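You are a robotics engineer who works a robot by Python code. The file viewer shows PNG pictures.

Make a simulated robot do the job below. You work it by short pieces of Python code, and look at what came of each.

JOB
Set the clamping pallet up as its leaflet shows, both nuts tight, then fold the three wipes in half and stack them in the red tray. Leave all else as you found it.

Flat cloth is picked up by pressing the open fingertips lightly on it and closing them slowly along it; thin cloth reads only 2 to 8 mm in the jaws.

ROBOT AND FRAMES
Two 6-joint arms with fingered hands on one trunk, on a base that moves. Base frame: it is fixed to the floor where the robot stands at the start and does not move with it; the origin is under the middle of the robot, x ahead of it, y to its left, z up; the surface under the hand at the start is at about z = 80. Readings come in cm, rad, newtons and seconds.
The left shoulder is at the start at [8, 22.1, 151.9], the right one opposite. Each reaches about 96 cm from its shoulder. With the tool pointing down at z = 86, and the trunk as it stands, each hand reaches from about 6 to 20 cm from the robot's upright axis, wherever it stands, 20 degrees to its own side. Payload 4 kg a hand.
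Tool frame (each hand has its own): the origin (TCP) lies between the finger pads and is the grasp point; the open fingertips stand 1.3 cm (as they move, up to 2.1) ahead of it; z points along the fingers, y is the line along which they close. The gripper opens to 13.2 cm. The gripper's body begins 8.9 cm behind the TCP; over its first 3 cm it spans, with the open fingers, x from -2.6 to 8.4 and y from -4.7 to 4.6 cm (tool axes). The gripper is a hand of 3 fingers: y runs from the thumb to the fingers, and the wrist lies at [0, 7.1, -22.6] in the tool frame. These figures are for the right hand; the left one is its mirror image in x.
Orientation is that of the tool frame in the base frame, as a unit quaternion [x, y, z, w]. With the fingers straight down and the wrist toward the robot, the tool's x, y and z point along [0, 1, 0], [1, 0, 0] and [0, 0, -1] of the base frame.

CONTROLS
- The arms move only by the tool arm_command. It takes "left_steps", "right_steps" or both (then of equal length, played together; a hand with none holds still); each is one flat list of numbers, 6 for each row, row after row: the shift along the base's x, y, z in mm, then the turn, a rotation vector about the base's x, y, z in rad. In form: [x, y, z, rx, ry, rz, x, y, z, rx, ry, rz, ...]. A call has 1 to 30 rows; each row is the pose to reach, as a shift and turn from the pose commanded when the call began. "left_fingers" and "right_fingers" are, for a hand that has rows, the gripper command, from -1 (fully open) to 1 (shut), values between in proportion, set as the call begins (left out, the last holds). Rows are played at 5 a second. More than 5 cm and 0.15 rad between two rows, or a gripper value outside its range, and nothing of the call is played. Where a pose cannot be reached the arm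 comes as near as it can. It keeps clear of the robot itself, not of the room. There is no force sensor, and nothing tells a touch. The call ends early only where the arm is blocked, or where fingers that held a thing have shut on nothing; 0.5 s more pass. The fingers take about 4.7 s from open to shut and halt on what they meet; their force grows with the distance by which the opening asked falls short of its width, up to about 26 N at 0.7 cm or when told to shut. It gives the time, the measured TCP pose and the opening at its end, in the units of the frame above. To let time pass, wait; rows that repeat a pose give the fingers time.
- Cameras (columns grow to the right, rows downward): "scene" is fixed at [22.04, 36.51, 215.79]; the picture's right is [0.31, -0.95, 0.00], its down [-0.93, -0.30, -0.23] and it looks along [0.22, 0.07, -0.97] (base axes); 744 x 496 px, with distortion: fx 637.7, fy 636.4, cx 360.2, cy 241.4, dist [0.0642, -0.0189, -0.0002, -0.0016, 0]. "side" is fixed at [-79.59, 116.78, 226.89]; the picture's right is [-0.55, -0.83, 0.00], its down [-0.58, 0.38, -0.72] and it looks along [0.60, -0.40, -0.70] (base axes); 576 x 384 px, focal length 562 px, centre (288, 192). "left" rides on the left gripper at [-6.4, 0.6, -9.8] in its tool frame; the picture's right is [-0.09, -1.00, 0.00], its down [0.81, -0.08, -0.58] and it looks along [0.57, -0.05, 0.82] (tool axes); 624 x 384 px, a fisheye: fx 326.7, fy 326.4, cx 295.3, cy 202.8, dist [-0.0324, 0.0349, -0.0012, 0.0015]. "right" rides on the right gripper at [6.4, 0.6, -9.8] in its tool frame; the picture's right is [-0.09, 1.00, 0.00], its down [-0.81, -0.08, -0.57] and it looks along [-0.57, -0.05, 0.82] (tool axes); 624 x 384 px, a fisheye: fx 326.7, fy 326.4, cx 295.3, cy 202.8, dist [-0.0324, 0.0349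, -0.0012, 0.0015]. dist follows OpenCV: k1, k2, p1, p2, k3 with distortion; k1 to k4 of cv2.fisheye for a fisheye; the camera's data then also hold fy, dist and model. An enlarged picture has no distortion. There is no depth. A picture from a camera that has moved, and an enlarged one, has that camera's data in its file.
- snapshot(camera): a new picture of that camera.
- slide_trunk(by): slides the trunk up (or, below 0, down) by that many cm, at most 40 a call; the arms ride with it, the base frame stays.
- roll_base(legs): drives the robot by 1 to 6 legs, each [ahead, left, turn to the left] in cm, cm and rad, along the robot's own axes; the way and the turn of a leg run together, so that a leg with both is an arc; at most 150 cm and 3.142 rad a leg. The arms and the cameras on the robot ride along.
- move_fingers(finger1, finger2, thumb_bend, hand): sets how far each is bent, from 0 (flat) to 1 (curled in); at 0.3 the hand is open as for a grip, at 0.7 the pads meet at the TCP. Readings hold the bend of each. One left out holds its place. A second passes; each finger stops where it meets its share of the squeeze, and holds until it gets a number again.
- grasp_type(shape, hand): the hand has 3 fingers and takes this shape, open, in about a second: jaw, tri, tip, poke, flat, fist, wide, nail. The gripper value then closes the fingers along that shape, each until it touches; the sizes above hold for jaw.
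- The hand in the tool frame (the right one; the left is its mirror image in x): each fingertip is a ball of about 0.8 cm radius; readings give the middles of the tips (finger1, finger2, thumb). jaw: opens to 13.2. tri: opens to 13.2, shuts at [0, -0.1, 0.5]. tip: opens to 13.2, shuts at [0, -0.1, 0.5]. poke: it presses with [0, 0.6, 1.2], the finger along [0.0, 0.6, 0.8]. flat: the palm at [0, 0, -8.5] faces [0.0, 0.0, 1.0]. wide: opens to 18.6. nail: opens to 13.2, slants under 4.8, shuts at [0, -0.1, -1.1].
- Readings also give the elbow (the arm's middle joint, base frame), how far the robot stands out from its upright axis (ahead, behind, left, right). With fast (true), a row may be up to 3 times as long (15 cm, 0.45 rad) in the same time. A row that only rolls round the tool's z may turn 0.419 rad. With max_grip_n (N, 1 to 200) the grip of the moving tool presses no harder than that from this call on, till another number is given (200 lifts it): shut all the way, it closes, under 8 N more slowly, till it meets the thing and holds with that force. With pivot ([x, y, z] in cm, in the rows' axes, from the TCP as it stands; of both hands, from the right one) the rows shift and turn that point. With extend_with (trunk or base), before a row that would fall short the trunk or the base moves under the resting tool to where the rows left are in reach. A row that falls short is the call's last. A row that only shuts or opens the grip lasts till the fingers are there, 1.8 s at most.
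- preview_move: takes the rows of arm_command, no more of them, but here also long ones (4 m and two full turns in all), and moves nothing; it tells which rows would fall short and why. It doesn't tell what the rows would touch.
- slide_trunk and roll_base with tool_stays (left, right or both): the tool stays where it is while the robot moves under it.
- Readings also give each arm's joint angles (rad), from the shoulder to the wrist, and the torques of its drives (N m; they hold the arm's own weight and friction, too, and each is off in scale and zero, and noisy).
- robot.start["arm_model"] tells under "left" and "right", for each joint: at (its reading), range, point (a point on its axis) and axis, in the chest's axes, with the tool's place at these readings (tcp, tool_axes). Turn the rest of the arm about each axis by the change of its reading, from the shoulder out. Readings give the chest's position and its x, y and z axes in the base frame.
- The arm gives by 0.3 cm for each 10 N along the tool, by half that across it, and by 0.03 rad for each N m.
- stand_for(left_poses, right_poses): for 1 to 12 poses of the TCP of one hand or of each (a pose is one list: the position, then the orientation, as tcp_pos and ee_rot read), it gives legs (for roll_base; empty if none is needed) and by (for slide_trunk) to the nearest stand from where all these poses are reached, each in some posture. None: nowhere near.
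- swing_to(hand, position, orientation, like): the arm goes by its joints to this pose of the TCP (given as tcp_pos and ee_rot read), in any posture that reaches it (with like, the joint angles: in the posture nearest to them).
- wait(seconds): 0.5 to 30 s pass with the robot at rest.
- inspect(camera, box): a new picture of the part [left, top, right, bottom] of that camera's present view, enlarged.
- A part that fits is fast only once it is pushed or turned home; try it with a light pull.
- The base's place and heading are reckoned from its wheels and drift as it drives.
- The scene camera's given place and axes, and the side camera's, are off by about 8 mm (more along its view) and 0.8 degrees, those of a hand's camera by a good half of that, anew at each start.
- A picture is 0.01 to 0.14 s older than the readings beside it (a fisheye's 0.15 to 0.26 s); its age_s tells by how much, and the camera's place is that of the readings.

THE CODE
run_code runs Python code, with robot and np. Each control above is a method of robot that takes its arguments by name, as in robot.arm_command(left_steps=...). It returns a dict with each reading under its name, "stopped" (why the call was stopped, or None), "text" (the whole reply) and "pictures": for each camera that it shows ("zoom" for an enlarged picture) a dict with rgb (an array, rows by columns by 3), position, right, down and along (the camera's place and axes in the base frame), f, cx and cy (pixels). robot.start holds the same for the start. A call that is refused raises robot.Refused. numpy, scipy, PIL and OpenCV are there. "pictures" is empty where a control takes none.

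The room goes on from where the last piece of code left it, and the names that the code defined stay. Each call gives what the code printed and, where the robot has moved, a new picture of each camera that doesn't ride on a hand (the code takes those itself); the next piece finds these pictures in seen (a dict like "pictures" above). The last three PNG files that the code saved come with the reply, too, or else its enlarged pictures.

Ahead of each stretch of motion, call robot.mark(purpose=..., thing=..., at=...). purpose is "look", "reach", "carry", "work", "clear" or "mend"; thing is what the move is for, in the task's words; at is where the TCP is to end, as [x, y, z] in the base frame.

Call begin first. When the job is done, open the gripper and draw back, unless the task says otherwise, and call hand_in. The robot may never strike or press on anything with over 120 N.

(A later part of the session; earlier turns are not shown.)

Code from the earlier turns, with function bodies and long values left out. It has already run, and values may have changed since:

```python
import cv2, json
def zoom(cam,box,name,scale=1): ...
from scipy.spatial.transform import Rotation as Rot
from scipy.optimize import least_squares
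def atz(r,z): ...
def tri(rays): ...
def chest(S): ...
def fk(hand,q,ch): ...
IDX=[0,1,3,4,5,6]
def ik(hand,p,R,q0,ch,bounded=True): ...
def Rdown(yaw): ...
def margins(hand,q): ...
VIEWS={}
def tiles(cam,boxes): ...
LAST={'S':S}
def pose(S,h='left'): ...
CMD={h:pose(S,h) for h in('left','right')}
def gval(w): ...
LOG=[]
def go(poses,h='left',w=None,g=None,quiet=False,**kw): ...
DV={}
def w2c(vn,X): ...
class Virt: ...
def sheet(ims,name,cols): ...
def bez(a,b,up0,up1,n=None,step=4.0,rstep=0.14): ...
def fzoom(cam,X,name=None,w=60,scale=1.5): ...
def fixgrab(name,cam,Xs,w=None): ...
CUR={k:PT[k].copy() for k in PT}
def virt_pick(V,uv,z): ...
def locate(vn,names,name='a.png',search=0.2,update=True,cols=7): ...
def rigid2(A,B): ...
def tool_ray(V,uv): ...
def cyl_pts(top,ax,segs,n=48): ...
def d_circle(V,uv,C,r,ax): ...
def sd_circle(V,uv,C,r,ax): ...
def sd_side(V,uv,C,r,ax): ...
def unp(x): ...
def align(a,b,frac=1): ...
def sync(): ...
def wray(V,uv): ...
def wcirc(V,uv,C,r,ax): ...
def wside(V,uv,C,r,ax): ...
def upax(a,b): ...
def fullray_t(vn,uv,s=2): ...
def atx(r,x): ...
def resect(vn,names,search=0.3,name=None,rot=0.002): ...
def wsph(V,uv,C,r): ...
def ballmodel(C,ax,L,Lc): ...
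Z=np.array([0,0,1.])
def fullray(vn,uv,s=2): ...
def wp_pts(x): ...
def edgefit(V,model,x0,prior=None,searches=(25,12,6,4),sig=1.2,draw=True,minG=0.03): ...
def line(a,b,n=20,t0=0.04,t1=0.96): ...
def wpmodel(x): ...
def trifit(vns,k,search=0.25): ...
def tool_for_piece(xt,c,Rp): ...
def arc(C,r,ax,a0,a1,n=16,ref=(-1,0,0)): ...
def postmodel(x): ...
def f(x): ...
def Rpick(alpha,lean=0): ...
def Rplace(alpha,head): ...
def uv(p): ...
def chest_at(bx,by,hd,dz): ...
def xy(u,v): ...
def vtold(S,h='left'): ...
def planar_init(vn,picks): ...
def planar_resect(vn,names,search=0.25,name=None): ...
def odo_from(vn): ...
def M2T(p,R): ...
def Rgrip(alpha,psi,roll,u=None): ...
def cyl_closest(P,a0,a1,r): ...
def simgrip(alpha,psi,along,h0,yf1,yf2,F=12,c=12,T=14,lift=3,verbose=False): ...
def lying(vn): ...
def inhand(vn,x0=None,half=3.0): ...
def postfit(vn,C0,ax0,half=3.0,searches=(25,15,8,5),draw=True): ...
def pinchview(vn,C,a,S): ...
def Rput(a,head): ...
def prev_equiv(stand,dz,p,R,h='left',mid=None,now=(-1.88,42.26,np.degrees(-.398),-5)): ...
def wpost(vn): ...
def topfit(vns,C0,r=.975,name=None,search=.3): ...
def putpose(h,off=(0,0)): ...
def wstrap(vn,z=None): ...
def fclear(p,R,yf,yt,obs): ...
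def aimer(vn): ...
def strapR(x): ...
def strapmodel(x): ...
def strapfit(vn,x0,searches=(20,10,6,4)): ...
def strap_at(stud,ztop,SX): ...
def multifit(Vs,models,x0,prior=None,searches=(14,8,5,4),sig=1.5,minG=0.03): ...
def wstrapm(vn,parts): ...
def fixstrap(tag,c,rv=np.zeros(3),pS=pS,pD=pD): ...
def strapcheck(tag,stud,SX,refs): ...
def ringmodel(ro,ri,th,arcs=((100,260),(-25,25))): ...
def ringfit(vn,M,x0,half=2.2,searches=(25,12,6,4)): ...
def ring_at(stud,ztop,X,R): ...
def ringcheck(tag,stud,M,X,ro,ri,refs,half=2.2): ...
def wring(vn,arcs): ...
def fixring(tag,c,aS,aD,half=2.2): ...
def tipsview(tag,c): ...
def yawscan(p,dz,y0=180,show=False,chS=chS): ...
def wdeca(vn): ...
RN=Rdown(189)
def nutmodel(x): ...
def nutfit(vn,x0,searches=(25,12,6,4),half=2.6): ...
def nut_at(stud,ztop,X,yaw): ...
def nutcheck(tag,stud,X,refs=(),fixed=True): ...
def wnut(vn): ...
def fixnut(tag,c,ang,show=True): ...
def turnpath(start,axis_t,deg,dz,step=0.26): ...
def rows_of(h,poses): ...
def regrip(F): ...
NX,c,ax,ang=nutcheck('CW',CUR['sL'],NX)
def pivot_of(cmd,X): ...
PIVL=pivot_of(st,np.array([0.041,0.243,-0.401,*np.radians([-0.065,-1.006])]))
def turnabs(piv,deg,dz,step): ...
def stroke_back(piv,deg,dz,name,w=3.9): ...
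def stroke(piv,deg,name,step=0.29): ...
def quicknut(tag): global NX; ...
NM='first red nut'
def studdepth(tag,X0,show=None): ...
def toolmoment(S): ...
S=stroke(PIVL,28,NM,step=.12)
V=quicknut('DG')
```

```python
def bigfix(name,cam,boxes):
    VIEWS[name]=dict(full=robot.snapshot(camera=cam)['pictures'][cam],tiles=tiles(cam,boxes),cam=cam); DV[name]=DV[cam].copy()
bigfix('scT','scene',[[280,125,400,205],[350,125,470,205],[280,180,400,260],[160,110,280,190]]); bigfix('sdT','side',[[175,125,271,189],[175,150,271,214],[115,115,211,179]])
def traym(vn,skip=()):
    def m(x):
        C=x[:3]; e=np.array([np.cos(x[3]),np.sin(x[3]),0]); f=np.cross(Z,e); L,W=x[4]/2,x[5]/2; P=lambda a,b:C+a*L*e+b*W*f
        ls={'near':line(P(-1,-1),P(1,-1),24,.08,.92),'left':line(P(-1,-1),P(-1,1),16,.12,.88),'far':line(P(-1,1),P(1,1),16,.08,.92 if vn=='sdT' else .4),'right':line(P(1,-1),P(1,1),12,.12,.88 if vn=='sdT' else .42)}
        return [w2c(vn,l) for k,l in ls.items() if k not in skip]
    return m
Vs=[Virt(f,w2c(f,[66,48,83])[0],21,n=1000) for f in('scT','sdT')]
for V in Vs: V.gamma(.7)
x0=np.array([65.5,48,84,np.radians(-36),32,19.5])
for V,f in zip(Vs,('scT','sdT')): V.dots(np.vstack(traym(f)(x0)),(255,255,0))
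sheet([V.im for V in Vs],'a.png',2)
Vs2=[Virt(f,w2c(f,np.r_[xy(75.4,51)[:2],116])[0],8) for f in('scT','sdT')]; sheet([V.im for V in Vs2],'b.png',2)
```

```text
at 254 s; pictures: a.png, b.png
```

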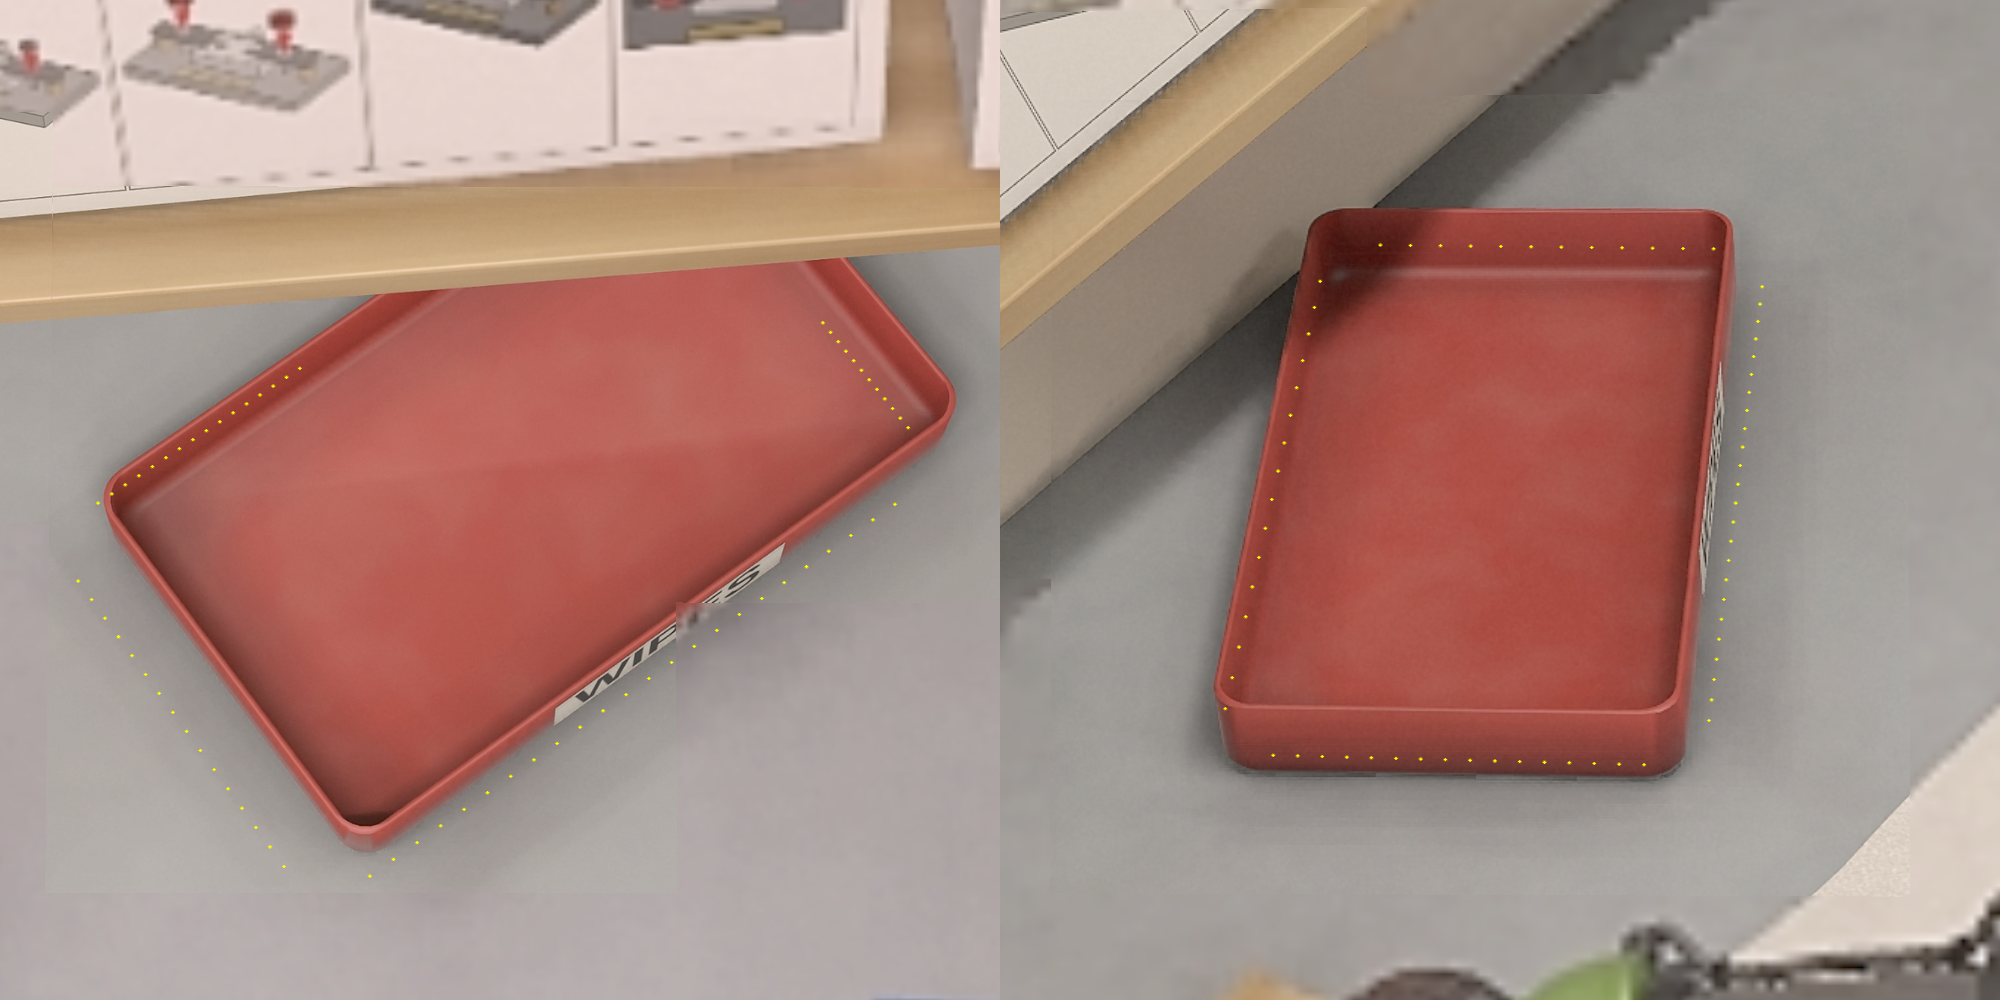

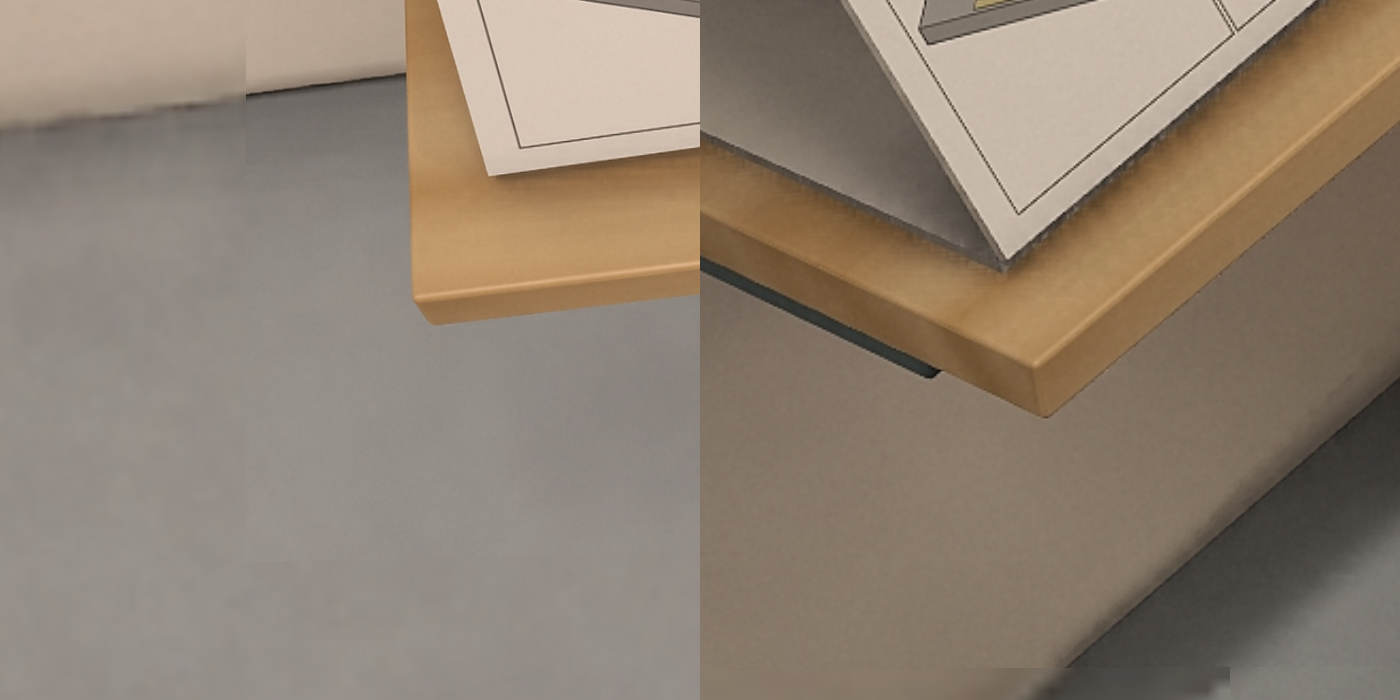

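```python
# shelf corner
for a,b in (((415,300),(335,367)),((435,325),(345,418))):
    X=tri([wray(Vs2[0],a),wray(Vs2[1],b)]); print('shelf',X[0],np.round(uv(X[0]),1),X[1])
# tray: rim (top, outer) points on each side
pts={0:{'left':[(140,561),(320,800)],'near':[(420,805),(900,450)],'far':[(140,461),(370,304)],'right':[(860,274),(935,364)]},
     1:{'left':[(260,712),(640,715)],'near':[(684,660),(732,260)],'far':[(219,660),(303,270)],'right':[(360,209),(690,210)]}}
def res(x):
    C=x[:3]; e=np.array([np.cos(x[3]),np.sin(x[3]),0]); f=np.cross(Z,e); out=[]
    for i,d in pts.items():
        for k,ps in d.items():
            for px in ps:
                P=atz(wray(Vs[i],px),C[2])-C
                out.append({'left':P@e+x[4]/2,'right':P@e-x[4]/2,'near':P@f+x[5]/2,'far':P@f-x[5]/2}[k])
    return out
s=least_squares(res,x0); TR=s.x; print(TR,np.degrees(TR[3]),np.round(s.fun,2),uv(TR[:3]))
print('floor edge', [atz(wray(Vs[1],px),80.3) for px in ((360,277),(690,277))])
Vs=[Virt(f,w2c(f,[66,48,83])[0],21,n=1000) for f in('scT','sdT')]
for V,f in zip(Vs,('scT','sdT')): V.gamma(.7); V.dots(np.vstack(traym(f)(TR)),(255,255,0)); V.dots(np.vstack(traym(f)(TR-[0,0,TR[2]-80.07,0,0,0])),(0,255,255))
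sheet([cv2.resize(V.im,(700,700)) for V in Vs],'a.png',2)
for k in ('start','A','BA','BS'): print(k,VIEWS[k]['p'])
sheet([cv2.resize(VIEWS[k]['full']['rgb'],(936,576)) for k in ('start','BA','CS','DE')],'b.png',2)
```

```text
shelf [ 51.635  76.193 113.874] [ 77.3  50.  113.9] [np.float64(0.018679007112422204), np.float64(0.018679007112442986)]
shelf [ 51.67   76.163 112.239] [ 77.3  49.9 112.2] [np.float64(0.020739279359144925), np.float64(0.020739279359132792)]
[68.279 47.314 83.926 -0.615 32.012 18.82 ] -35.217094785027236 [-0.01  0.01 -0.07  0.16 -0.05 -0.07  0.01 -0.02 -0.08  0.07  0.05 -0.14  0.14 -0.02  0.02 -0.01] [81.3 16.9 83.9]
floor edge [array([85.49 , 44.572, 80.3  ]), array([76.939, 32.315, 80.3  ])]
start [44.25 59.38 92.56]
A [30.84 87.92 92.55]
BA [50.41 98.61 88.37]
BS [31.38 87.33 84.73]
at 254 s; pictures: a.png, b.png
```

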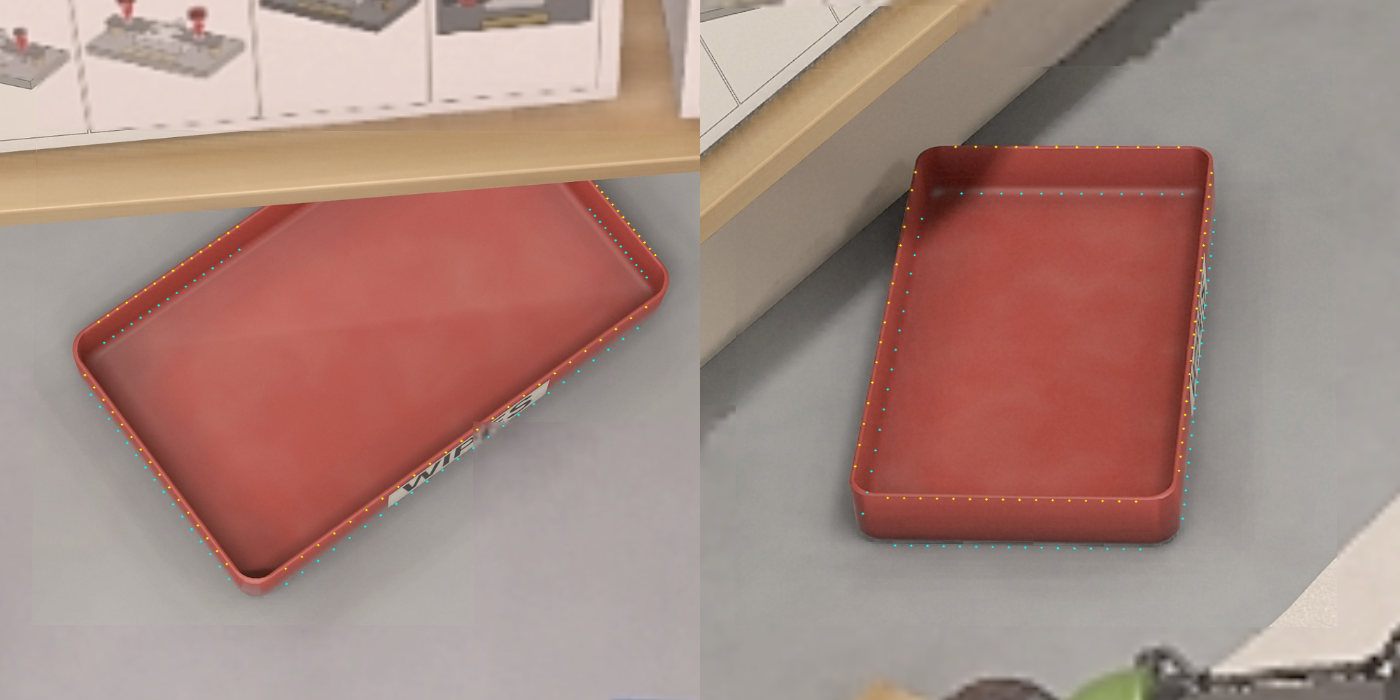

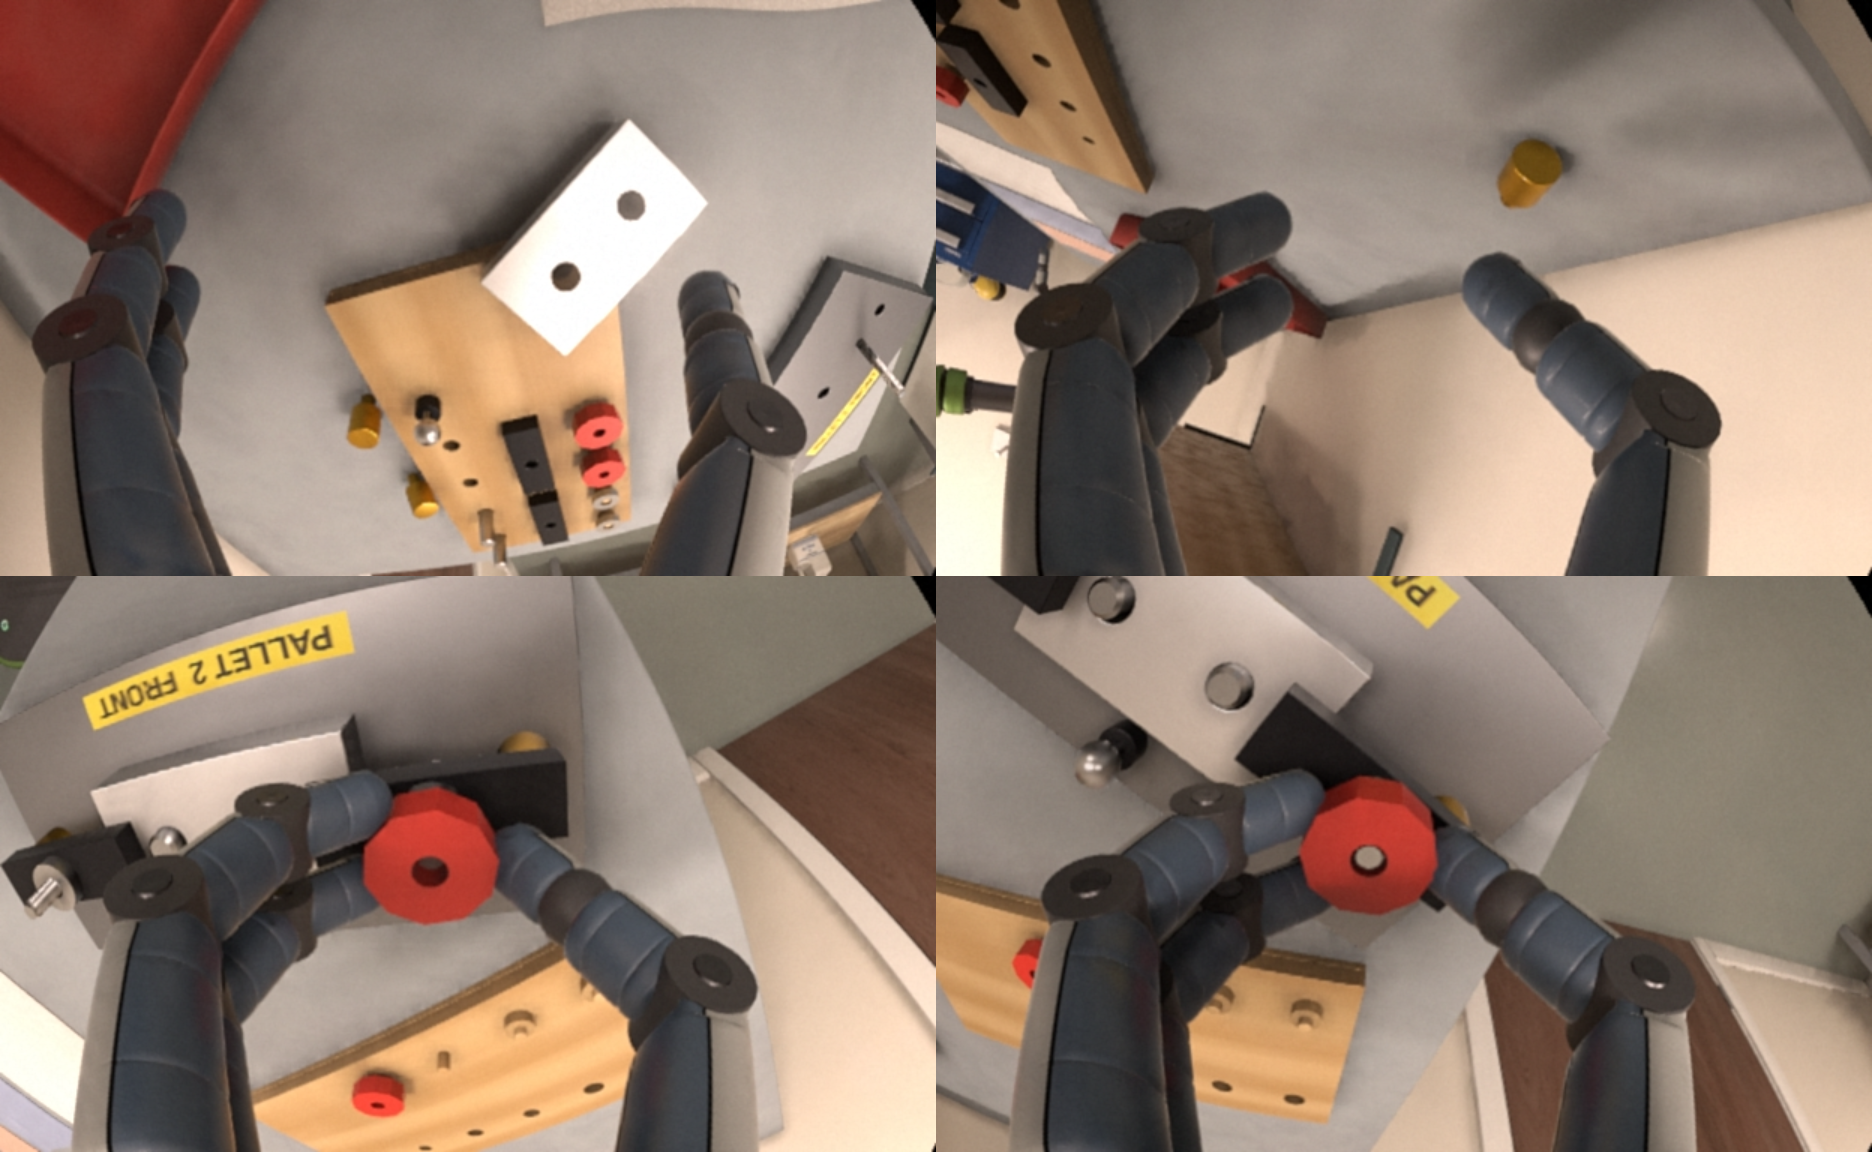

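```python
HB=23.0; e1T=np.array([np.cos(TR[3]),np.sin(TR[3]),0]); e2T=np.cross(Z,e1T); HT=np.degrees(TR[3])+90; TC=np.r_[TR[:2],0]
def Rhand(h,th,side=0):
    return Rot.from_rotvec([0,0,np.radians(h)]).as_matrix()@Rot.from_rotvec([0,-np.radians(th),0]).as_matrix()@Rdown(180)@Rot.from_rotvec([0,np.radians(side),0]).as_matrix()
def pair(c,h,th,s=10):
    n=np.array([-np.sin(np.radians(h)),np.cos(np.radians(h)),0]); R=Rhand(h,th); return (np.array(c)+s*n,R),(np.array(c)-s*n,R)
def XY(u,v,z): return np.r_[np.array(xy(u,v))[:2],z]
def body(hand,q,c):
    p,R,j=fk(hand,q,c); sx=-1 if hand=='left' else 1
    caps=[(j[1],j[3],7.),(j[3],j[4],6.),(j[4],j[5],4.8),(j[5],j[5],5.8),(j[5],j[6],4.2),(j[6],p+R@[0,0,-10],4.6),(p+R@[sx*6.6,.6,-10.5],p+R@[sx*3,.6,-15],2.2),(p+R@[0,3.9,-4.2],p+R@[0,2.5,-9],2.2),(p+R@[0,-3.9,-4.2],p+R@[0,-2.5,-9],1.3)]
    return [(a+(b-a)*t,r) for a,b,r in caps for t in np.linspace(0,1,max(2,int(np.linalg.norm(b-a)/2.5)))]
def shelfgap(B):
    g=99
    for X,r in B:
        u,v,z=uv(X); g=min(g,np.linalg.norm([max(77.3-u,0),max(v-50,0),max(112.2-z,0)])-r)
    return g
def armgap(B1,B2):
    P=np.array([b[0] for b in B1]); r=np.array([b[1] for b in B1]); P2=np.array([b[0] for b in B2]); r2=np.array([b[1] for b in B2])
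    return (np.linalg.norm(P[:,None]-P2[None],axis=2)-r[:,None]-r2[None]).min()
def keys(vc,thS=48):
    return [(XY(43.5,vc,81.3),HB,0),(XY(45,vc,93),HB,8),(XY(52,vc*.5+2,96.5),HB+14,25),(TC-9*e2T+[0,0,96.5],HT,45),(TC+6*e2T+[0,0,92.5],HT,thS),(TC+[0,0,87],HT,33),(TC-6*e2T+[0,0,82.5],HT,10)]
def study(ub,vb,psi,dz,vc,show=False,thS=48):
    b=XY(ub,vb,0); c=chest_at(b[0],b[1],HB+psi,dz); K=keys(vc,thS); seq=[]
    for a,bb in zip(K[:-1],K[1:]):
        for t in np.linspace(0,1,4)[:-1]: seq.append([np.array(a[i])*(1-t)+np.array(bb[i])*t for i in range(3)])
    seq.append(K[-1]); qs={}; worst=dict(m=9,e=0,sh=99,ag=99,dq=0,low=999)
    for i,k in enumerate(seq):
        B={}
        for hand,(p,R) in zip(('left','right'),pair(*k)):
            if i==0:
                best=None
                for q1 in(-1,0,1):
                    q,e=ik(hand,p,R,[q1,0,0,1.6,-.4,-1.2,-2.4],c,False); q=(q+np.pi)%(2*np.pi)-np.pi
                    if q[5]<0 and e<.05 and q[3]>0: best=q;break
                if best is None: return 'no pick '+hand
                q=best
            else:
                q,e=ik(hand,p,R,qs[hand],c,False); worst['dq']=max(worst['dq'],abs(q-qs[hand]).max())
            qs[hand]=q; B[hand]=body(hand,q,c); worst['m']=min(worst['m'],margins(hand,q).min()); worst['e']=max(worst['e'],e); worst['sh']=min(worst['sh'],shelfgap(B[hand]))
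            worst['low']=min(worst['low'],fk(hand,q,c)[2][3][2])
        worst['ag']=min(worst['ag'],armgap(B['left'],B['right']))
        if show and i%3==0: print(qs['left'][IDX],qs['right'][IDX],'shelf %.1f %.1f arms %.1f'%(shelfgap(B['left']),shelfgap(B['right']),armgap(B['left'],B['right'])))
    return {k:round(float(v),2) for k,v in worst.items()}
print(study(12,42,0,-12,23,True)); print(study(12,14,0,-12,-5,True)); print(study(12,10,0,-12,-33,True))
```

```text
[-1.078 -0.079  1.809 -0.612 -1.39  -2.058] [ 0.39  -0.552  2.172  0.297 -0.982  2.669] shelf 34.3 34.3 arms 8.0
[-1.118 -0.041  2.082 -0.73  -1.583 -2.212] [ 0.426 -0.567  2.487  0.341 -1.152  2.704] shelf 30.4 30.4 arms 7.9
[-1.261  0.272  1.68  -1.14  -1.672 -1.944] [ 0.806 -0.231  2.251  0.936 -1.346  2.213] shelf 26.6 22.2 arms 2.0
[-1.056  0.786  0.642 -1.478 -1.596 -1.425] [ 0.584  0.312  1.43   1.398 -1.162  1.798] shelf 12.2 5.1 arms -1.6
[-0.821  0.935  0.212 -1.618 -1.335 -1.13 ] [ 0.352  0.577  0.863  1.628 -0.906  1.433] shelf 7.9 4.8 arms 2.9
[-0.864  0.927  0.212 -1.357 -1.277 -1.176] [ 0.391  0.514  0.961  1.272 -0.944  1.67 ] shelf 11.9 6.1 arms 2.1
[-0.846  0.944  0.212 -0.955 -1.16  -1.334] [ 0.371  0.534  0.97   0.785 -1.044  1.97 ] shelf 12.4 4.3 arms 2.1
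{'m': 0.08, 'e': 1.21, 'sh': 4.13, 'ag': -1.62, 'dq': 0.52, 'low': 102.2}
[-1.078 -0.079  1.809 -0.612 -1.39  -2.058] [ 0.39  -0.552  2.172  0.297 -0.982  2.669] shelf 34.3 34.3 arms 8.0
[-1.118 -0.041  2.082 -0.73  -1.583 -2.212] [ 0.426 -0.567  2.487  0.341 -1.152  2.704] shelf 30.4 30.4 arms 7.9
[-1.134 -0.062  2.091 -1.096 -1.602 -2.065] [ 0.299 -0.456  2.414  0.598 -0.978  2.528] shelf 26.6 22.2 arms 7.0
[-0.709  0.072  1.745 -1.404 -1.295 -1.855] [-0.018  0.091  1.722  1.05  -0.626  2.135] shelf 12.2 5.1 arms 6.8
[-0.412  0.243  1.378 -1.493 -0.968 -1.656] [-0.154  0.469  1.042  1.621 -0.399  1.501] shelf 8.2 4.8 arms 7.9
[-0.461  0.201  1.427 -1.194 -1.061 -1.813] [-0.134  0.386  1.163  0.958 -0.496  2.116] shelf 11.8 6.1 arms 7.7
[-0.436  0.219  1.443 -0.755 -1.203 -2.04 ] [-0.144  0.42   1.152  0.442 -0.794  2.549] shelf 12.1 4.3 arms 7.8
{'m': 0.08, 'e': 0.0, 'sh': 4.13, 'ag': 6.82, 'dq': 0.34, 'low': 102.18}
[-1.278  0.579  0.905 -0.688 -1.316 -1.743] [-2.063 -1.627  1.815 -0.906 -0.801 -0.232] shelf 34.3 32.6 arms 8.4
[-1.304  0.552  1.258 -0.798 -1.538 -1.927] [-2.023 -1.908  2.087 -0.988 -0.926 -0.202] shelf 30.4 30.4 arms 8.4
[-1.232  0.175  1.811 -1.133 -1.663 -1.987] [-2.448 -1.837  2.314 -0.827 -1.441 -0.382] shelf 26.6 21.9 arms 8.4
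[-0.629  0.007  1.82  -1.377 -1.221 -1.88 ] [-3.256 -1.718  1.714 -0.44  -1.479  0.002] shelf 12.2 5.1 arms 8.4
[-0.331  0.202  1.433 -1.472 -0.89  -1.683] [-3.368 -1.446  0.997 -0.367 -1.112  0.157] shelf 8.2 3.0 arms 8.4
[-0.379  0.155  1.486 -1.162 -0.991 -1.864] [-3.351 -1.483  1.128 -0.41  -0.943  0.145] shelf 11.8 4.6 arms 8.4
[-0.355  0.177  1.5   -0.719 -1.159 -2.115] [-3.359 -1.505  1.115 -0.538 -0.515  0.258] shelf 12.1 3.1 arms 8.4
{'m': -1.5, 'e': 0.0, 'sh': 3.0, 'ag': 8.41, 'dq': 0.36, 'low': 102.4}
at 254 s; pictures: none, as the robot has not moved
```

```python
def study(ub,vb,psi,dz,vc,show=False,thS=48):
    b=XY(ub,vb,0); c=chest_at(b[0],b[1],HB+psi,dz); K=keys(vc,thS); seq=[]
    for a,bb in zip(K[:-1],K[1:]):
        for t in np.linspace(0,1,4)[:-1]: seq.append([np.array(a[i])*(1-t)+np.array(bb[i])*t for i in range(3)])
    seq.append(K[-1]); qs={}; worst=dict(m=9,e=0,sh=99,ag=99,dq=0,low=999)
    for i,k in enumerate(seq):
        B={}
        for hand,(p,R) in zip(('left','right'),pair(*k)):
            sg=-1 if hand=='left' else 1
            if i==0: q,e=ik(hand,p,R,[sg*.9,0,0,1.6,sg*.5,-1.2,sg*2.2],c,True)
            else:
                q,e=ik(hand,p,R,qs[hand],c,False); worst['dq']=max(worst['dq'],abs(q-qs[hand]).max())
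            qs[hand]=q; B[hand]=body(hand,q,c); worst['m']=min(worst['m'],margins(hand,q).min()); worst['e']=max(worst['e'],e); worst['sh']=min(worst['sh'],shelfgap(B[hand]))
            worst['low']=min(worst['low'],fk(hand,q,c)[2][3][2])
        worst['ag']=min(worst['ag'],armgap(B['left'],B['right']))
        if show and i%3==0: print(qs['left'][IDX],qs['right'][IDX],'shelf %.1f %.1f arms %.1f'%(shelfgap(B['left']),shelfgap(B['right']),armgap(B['left'],B['right'])))
    return {k:round(float(v),2) for k,v in worst.items()}
print(study(10,14,0,-12,-33,True))
for ub in (6,9,12):
  for vb in (10,14,18):
    for dz in(-12,-18): print(ub,vb,dz,study(ub,vb,0,dz,-5),study(ub,vb,0,dz,-33))
zoom('side',[280,130,576,384],'a.png',1.8); zoom('scene',[450,370,744,496],'b.png',1.6)
```

```text
[-1.266  0.829  0.449 -0.734 -1.152 -1.61 ] [ 1.081  0.034  1.686  0.614 -1.384  2.05 ] shelf 34.3 34.3 arms -0.8
[-1.29   0.698  1.006 -0.801 -1.454 -1.86 ] [ 1.117  0.068  1.958  0.73  -1.572  2.203] shelf 30.4 30.4 arms -0.3
[-1.221  0.288  1.656 -1.126 -1.635 -1.953] [ 0.756 -0.191  2.217  0.907 -1.313  2.245] shelf 26.6 22.2 arms 2.5
[-0.678  0.113  1.696 -1.398 -1.264 -1.851] [-0.017  0.144  1.657  1.066 -0.62   2.115] shelf 12.2 5.1 arms 6.8
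[-0.395  0.297  1.302 -1.506 -0.951 -1.631] [-0.149  0.543  0.921  1.729 -0.41   1.383] shelf 8.2 4.8 arms 7.8
[-0.442  0.252  1.357 -1.199 -1.037 -1.801] [-0.129  0.452  1.06   1.02  -0.48   2.045] shelf 11.8 6.1 arms 7.6
[-0.419  0.271  1.372 -0.754 -1.177 -2.04 ] [-0.139  0.487  1.046  0.464 -0.761  2.518] shelf 12.1 4.3 arms 7.7
{'m': 0.35, 'e': 0.0, 'sh': 4.13, 'ag': -0.81, 'dq': 0.39, 'low': 102.19}
6 10 -12 {'m': -0.01, 'e': 0.0, 'sh': 4.13, 'ag': 7.46, 'dq': 0.69, 'low': 102.19} {'m': 0.37, 'e': 0.0, 'sh': 4.13, 'ag': 1.57, 'dq': 0.69, 'low': 102.18}
6 10 -18 {'m': -0.03, 'e': 0.12, 'sh': 4.13, 'ag': 7.65, 'dq': 0.47, 'low': 96.21} {'m': 0.25, 'e': 0.0, 'sh': 4.13, 'ag': 2.34, 'dq': 0.47, 'low': 96.18}
6 14 -12 {'m': 0.17, 'e': 0.0, 'sh': 4.13, 'ag': 6.75, 'dq': 0.55, 'low': 102.19} {'m': 0.18, 'e': 0.46, 'sh': 4.13, 'ag': 0.8, 'dq': 0.55, 'low': 102.18}
6 14 -18 {'m': 0.05, 'e': 0.0, 'sh': 4.13, 'ag': 6.98, 'dq': 0.38, 'low': 96.22} {'m': 0.31, 'e': 0.0, 'sh': 4.13, 'ag': 1.53, 'dq': 0.38, 'low': 96.26}
6 18 -12 {'m': 0.22, 'e': 0.0, 'sh': 4.13, 'ag': 5.82, 'dq': 0.45, 'low': 102.18} {'m': -1.18, 'e': 2.84, 'sh': 4.13, 'ag': 0.11, 'dq': 0.47, 'low': 102.25}
6 18 -18 {'m': 0.09, 'e': 0.0, 'sh': 4.13, 'ag': 6.19, 'dq': 0.31, 'low': 96.25} {'m': 0.18, 'e': 0.89, 'sh': 4.13, 'ag': 0.79, 'dq': 0.37, 'low': 96.51}
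9 10 -12 {'m': 0.02, 'e': 0.0, 'sh': 4.13, 'ag': 7.54, 'dq': 0.53, 'low': 102.19} {'m': 0.31, 'e': 0.0, 'sh': 4.13, 'ag': 0.49, 'dq': 0.53, 'low': 102.18}
9 10 -18 {'m': -0.03, 'e': 0.0, 'sh': 4.13, 'ag': 7.75, 'dq': 0.35, 'low': 96.19} {'m': 0.18, 'e': 0.0, 'sh': 4.13, 'ag': 1.19, 'dq': 0.35, 'low': 96.18}
9 14 -12 {'m': 0.13, 'e': 0.0, 'sh': 4.13, 'ag': 6.79, 'dq': 0.42, 'low': 102.27} {'m': 0.34, 'e': 0.0, 'sh': 4.13, 'ag': -0.45, 'dq': 0.42, 'low': 102.18}
9 14 -18 {'m': -0.01, 'e': 0.0, 'sh': 4.13, 'ag': 7.05, 'dq': 0.29, 'low': 96.2} {'m': 0.25, 'e': 0.0, 'sh': 4.13, 'ag': 0.04, 'dq': 0.31, 'low': 96.18}
9 18 -12 {'m': 0.16, 'e': 0.0, 'sh': 4.13, 'ag': 5.81, 'dq': 0.34, 'low': 102.3} {'m': 0.18, 'e': 2.21, 'sh': 4.13, 'ag': -1.07, 'dq': 0.41, 'low': 102.18}
9 18 -18 {'m': 0.03, 'e': 0.0, 'sh': 4.13, 'ag': 6.23, 'dq': 0.29, 'low': 96.18} {'m': 0.18, 'e': 0.27, 'sh': 4.13, 'ag': -0.8, 'dq': 0.36, 'low': 96.3}
12 10 -12 {'m': 0.06, 'e': 0.0, 'sh': 4.13, 'ag': 7.63, 'dq': 0.43, 'low': 102.18} {'m': 0.25, 'e': 0.0, 'sh': 4.13, 'ag': -0.7, 'dq': 0.43, 'low': 102.18}
12 10 -18 {'m': -0.09, 'e': 0.0, 'sh': 4.13, 'ag': 7.85, 'dq': 0.29, 'low': 96.19} {'m': 0.12, 'e': 0.0, 'sh': 4.13, 'ag': -0.72, 'dq': 0.36, 'low': 96.2}
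12 14 -12 {'m': 0.08, 'e': 0.0, 'sh': 4.13, 'ag': 6.82, 'dq': 0.34, 'low': 102.18} {'m': 0.31, 'e': 0.0, 'sh': 4.13, 'ag': -1.55, 'dq': 0.34, 'low': 102.18}
12 14 -18 {'m': -0.07, 'e': 0.0, 'sh': 4.13, 'ag': 7.1, 'dq': 0.28, 'low': 96.23} {'m': 0.19, 'e': 0.0, 'sh': 4.13, 'ag': -1.67, 'dq': 0.34, 'low': 96.19}
12 18 -12 {'m': 0.11, 'e': 0.0, 'sh': 4.13, 'ag': 5.32, 'dq': 0.28, 'low': 102.18} {'m': -1.31, 'e': 1.68, 'sh': 4.13, 'ag': -3.09, 'dq': 0.38, 'low': 102.2}
12 18 -18 {'m': -0.03, 'e': 0.0, 'sh': 4.13, 'ag': 6.25, 'dq': 0.27, 'low': 96.25} {'m': 0.27, 'e': 0.0, 'sh': 4.13, 'ag': -2.49, 'dq': 0.32, 'low': 96.18}
at 254 s; pictures: a.png, b.png
```

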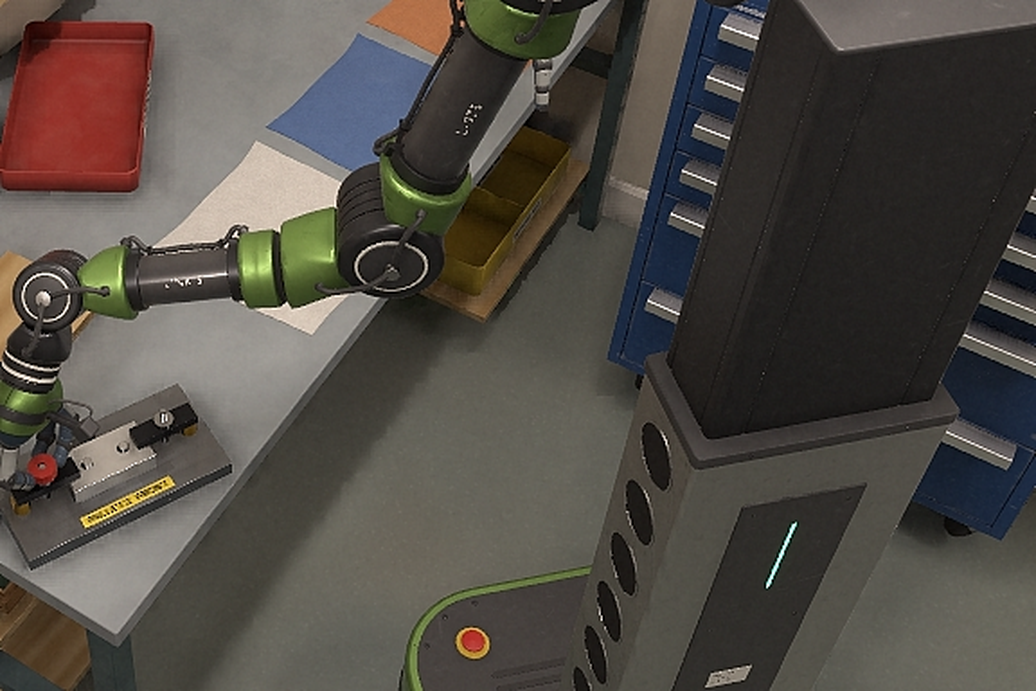

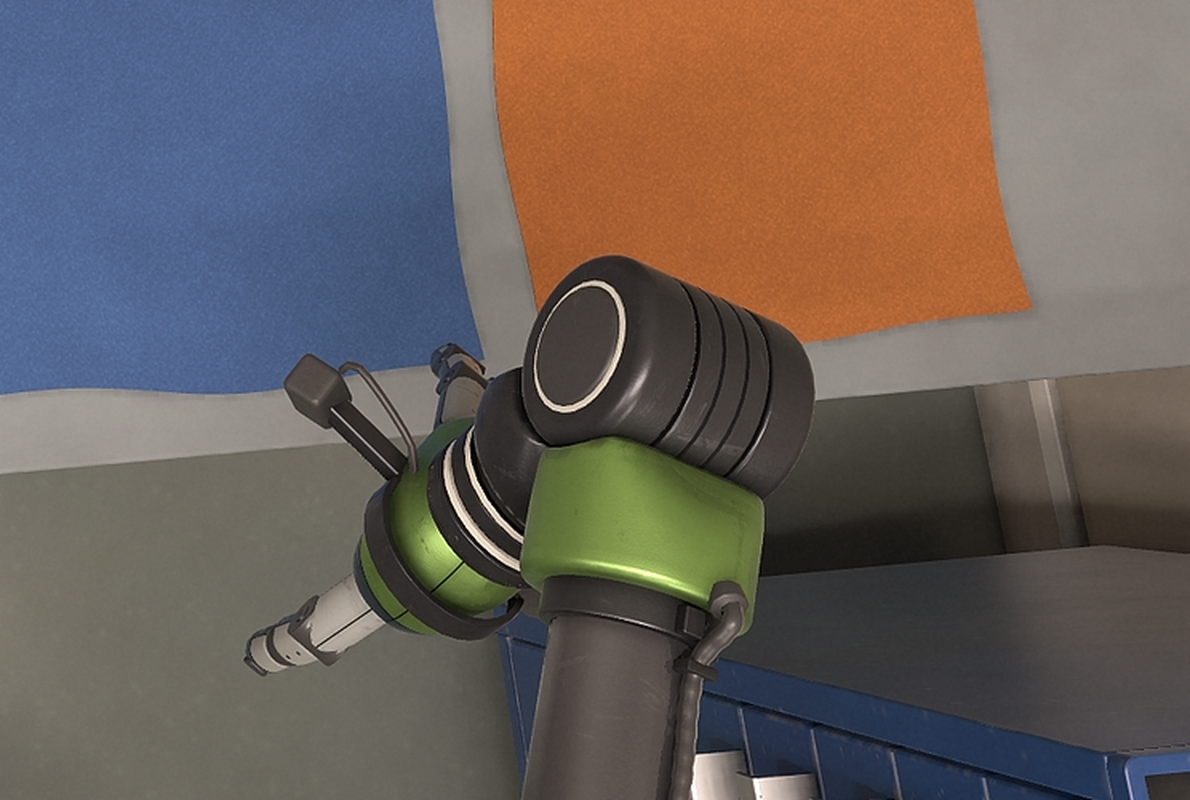

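```python
def go2(pl,pr,wl=None,wr=None,gl=None,gr=None,**kw):
    a={'left_steps':rows_of('left',pl),'right_steps':rows_of('right',pr)}
    for h,w,g in (('left',wl,gl),('right',wr,gr)):
        if w is not None: a[h+'_fingers']=gval(w)
        if g is not None: a[h+'_fingers']=g
    S=robot.arm_command(**a,**kw); LAST['S']=S
    for h,ps in (('left',pl),('right',pr)):
        CMD[h]=(np.array(ps[-1][0],float),np.array(ps[-1][1])); p,R=pose(S,h); LOG.append((h,CMD[h],{k:v for k,v in S.items() if k!='pictures'}))
        print('t',S['time_s'],h,'stop',S['stopped'],'pos',p,'dp',p-CMD[h][0],'dR',Rot.from_matrix(R@CMD[h][1].T).as_rotvec(),'w',S[h+'_width'],'chestz',S['chest position'][2]); print('   q',S[h+'_joint angles'],'tq',S[h+'_joint torques'],'tips',S[h+'_fingertips'])
    if S['stopped']: print(S['text'])
    return S
def jointpath(h,goal,qseed,n,S):
    c=chest(S); q0=np.array(S[h+'_joint angles']); q1,e=ik(h,goal[0],goal[1],qseed,c,True); assert e<.05,e
    p0,R0,_=fk(h,q0,c); dp=CMD[h][0]-p0; dr=Rot.from_matrix(CMD[h][1]@R0.T).as_rotvec()
    ts=np.linspace(0,1,200); P=[]
    for t in ts:
        p,R,_=fk(h,q0+(q1-q0)*t,c); P.append((p+dp*(1-t),Rot.from_rotvec(dr*(1-t)).as_matrix()@R))
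    d=np.r_[0,np.cumsum([max(np.linalg.norm(a[0]-b[0])/5,Rot.from_matrix(a[1]@b[1].T).magnitude()/.15) for a,b in zip(P[1:],P[:-1])])]
    w=np.ones(n); w[0]=w[-1]=.5; s=np.cumsum(w)/w.sum(); print('rows needed',d[-1].round(1),'goal q',q1[IDX])
    return [P[min(199,int(np.searchsorted(d,f*d[-1]-1e-9)))] for f in s]
def maxsteps(h,ps):
    q=[CMD[h]]+list(ps); return round(max(np.linalg.norm(a[0]-b[0]) for a,b in zip(q[1:],q[:-1])),2),round(max(Rot.from_matrix(a[1]@b[1].T).magnitude() for a,b in zip(q[1:],q[:-1])),3)
hd=S['robot x, y, heading'][2]; Bxy=np.r_[S['robot x, y, heading'][:2],0]; Rb=Rot.from_rotvec([0,0,hd]).as_matrix()
goalR=(Bxy+Rb@[40,-27,0]+[0,0,106],Rdown(np.degrees(hd)+192))
pn2=M2T(np.r_[CUR['n2'][:2],85.1]-RN@np.array([0,.19,0])+[-0.04,0.11,0],RN); pn2=(pn2[0]-[0.0,0.05,-0.03],pn2[1])
p0,R0=CMD['left']; Rr=Rot.from_rotvec([0,0,np.radians(6)]).as_matrix()@R0
roll=turnabs(PIVL,190,2.2,0.39)
pl=[(p0,R0),(p0,R0)]+roll; pl+=bez(pl[-1],pn2,[3,-1,1],[-1,.3,4.5],step=3.4,rstep=.145)+[pn2]
pr=jointpath('right',goalR,[.3,-.3,0,1.9,.4,-1.2,2.7],len(pl),S); print(len(pl),maxsteps('left',pl[12:]),maxsteps('right',pr))
for p,R in pr[::3]: print(p,np.round(uv(p),1),R[:,2])
print(robot.preview_move(left_steps=rows_of('left',pl),right_steps=rows_of('right',pr))['text'])
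```

```text
rows needed 20.4 goal q [ 0.253 -0.286  2.24   0.3   -1.32   2.703]
23 (np.float64(3.25), 2.886) (np.float64(2.45), 0.153)
[27.094  1.454 96.609] [25.5 -9.2 96.6] [ 0.011 -0.035 -0.999]
[25.96  -5.275 95.362] [ 21.8 -15.   95.4] [ 0.047 -0.208 -0.977]
[ 22.838 -11.168  95.17 ] [ 16.7 -19.2  95.2] [ 0.005 -0.337 -0.941]
[ 18.665 -15.181  95.737] [ 11.3 -21.3  95.7] [-0.075 -0.388 -0.919]
[ 13.737 -17.65   96.938] [  5.7 -21.6  96.9] [-0.157 -0.363 -0.919]
[  8.937 -18.48   98.774] [  1.  -20.5  98.8] [-0.196 -0.272 -0.942]
[  4.86  -18.017 101.419] [ -2.6 -18.5 101.4] [-0.158 -0.145 -0.977]
[  1.731 -16.696 105.325] [ -4.9 -16.  105.3] [-0.026 -0.016 -1.   ]
every row is in reach
left fingertips at the last pose, as now bent (base frame): [[30.2, 75.2, 84.5], [31.2, 72.9, 84.7], [34.4, 74.6, 84.9]]
right fingertips at the last pose, as now bent (base frame): [[-6.3, -16.3, 105.6], [-5.8, -13.9, 105.6], [8.6, -17.9, 105.7]]
at 254 s; pictures: scene, side
```

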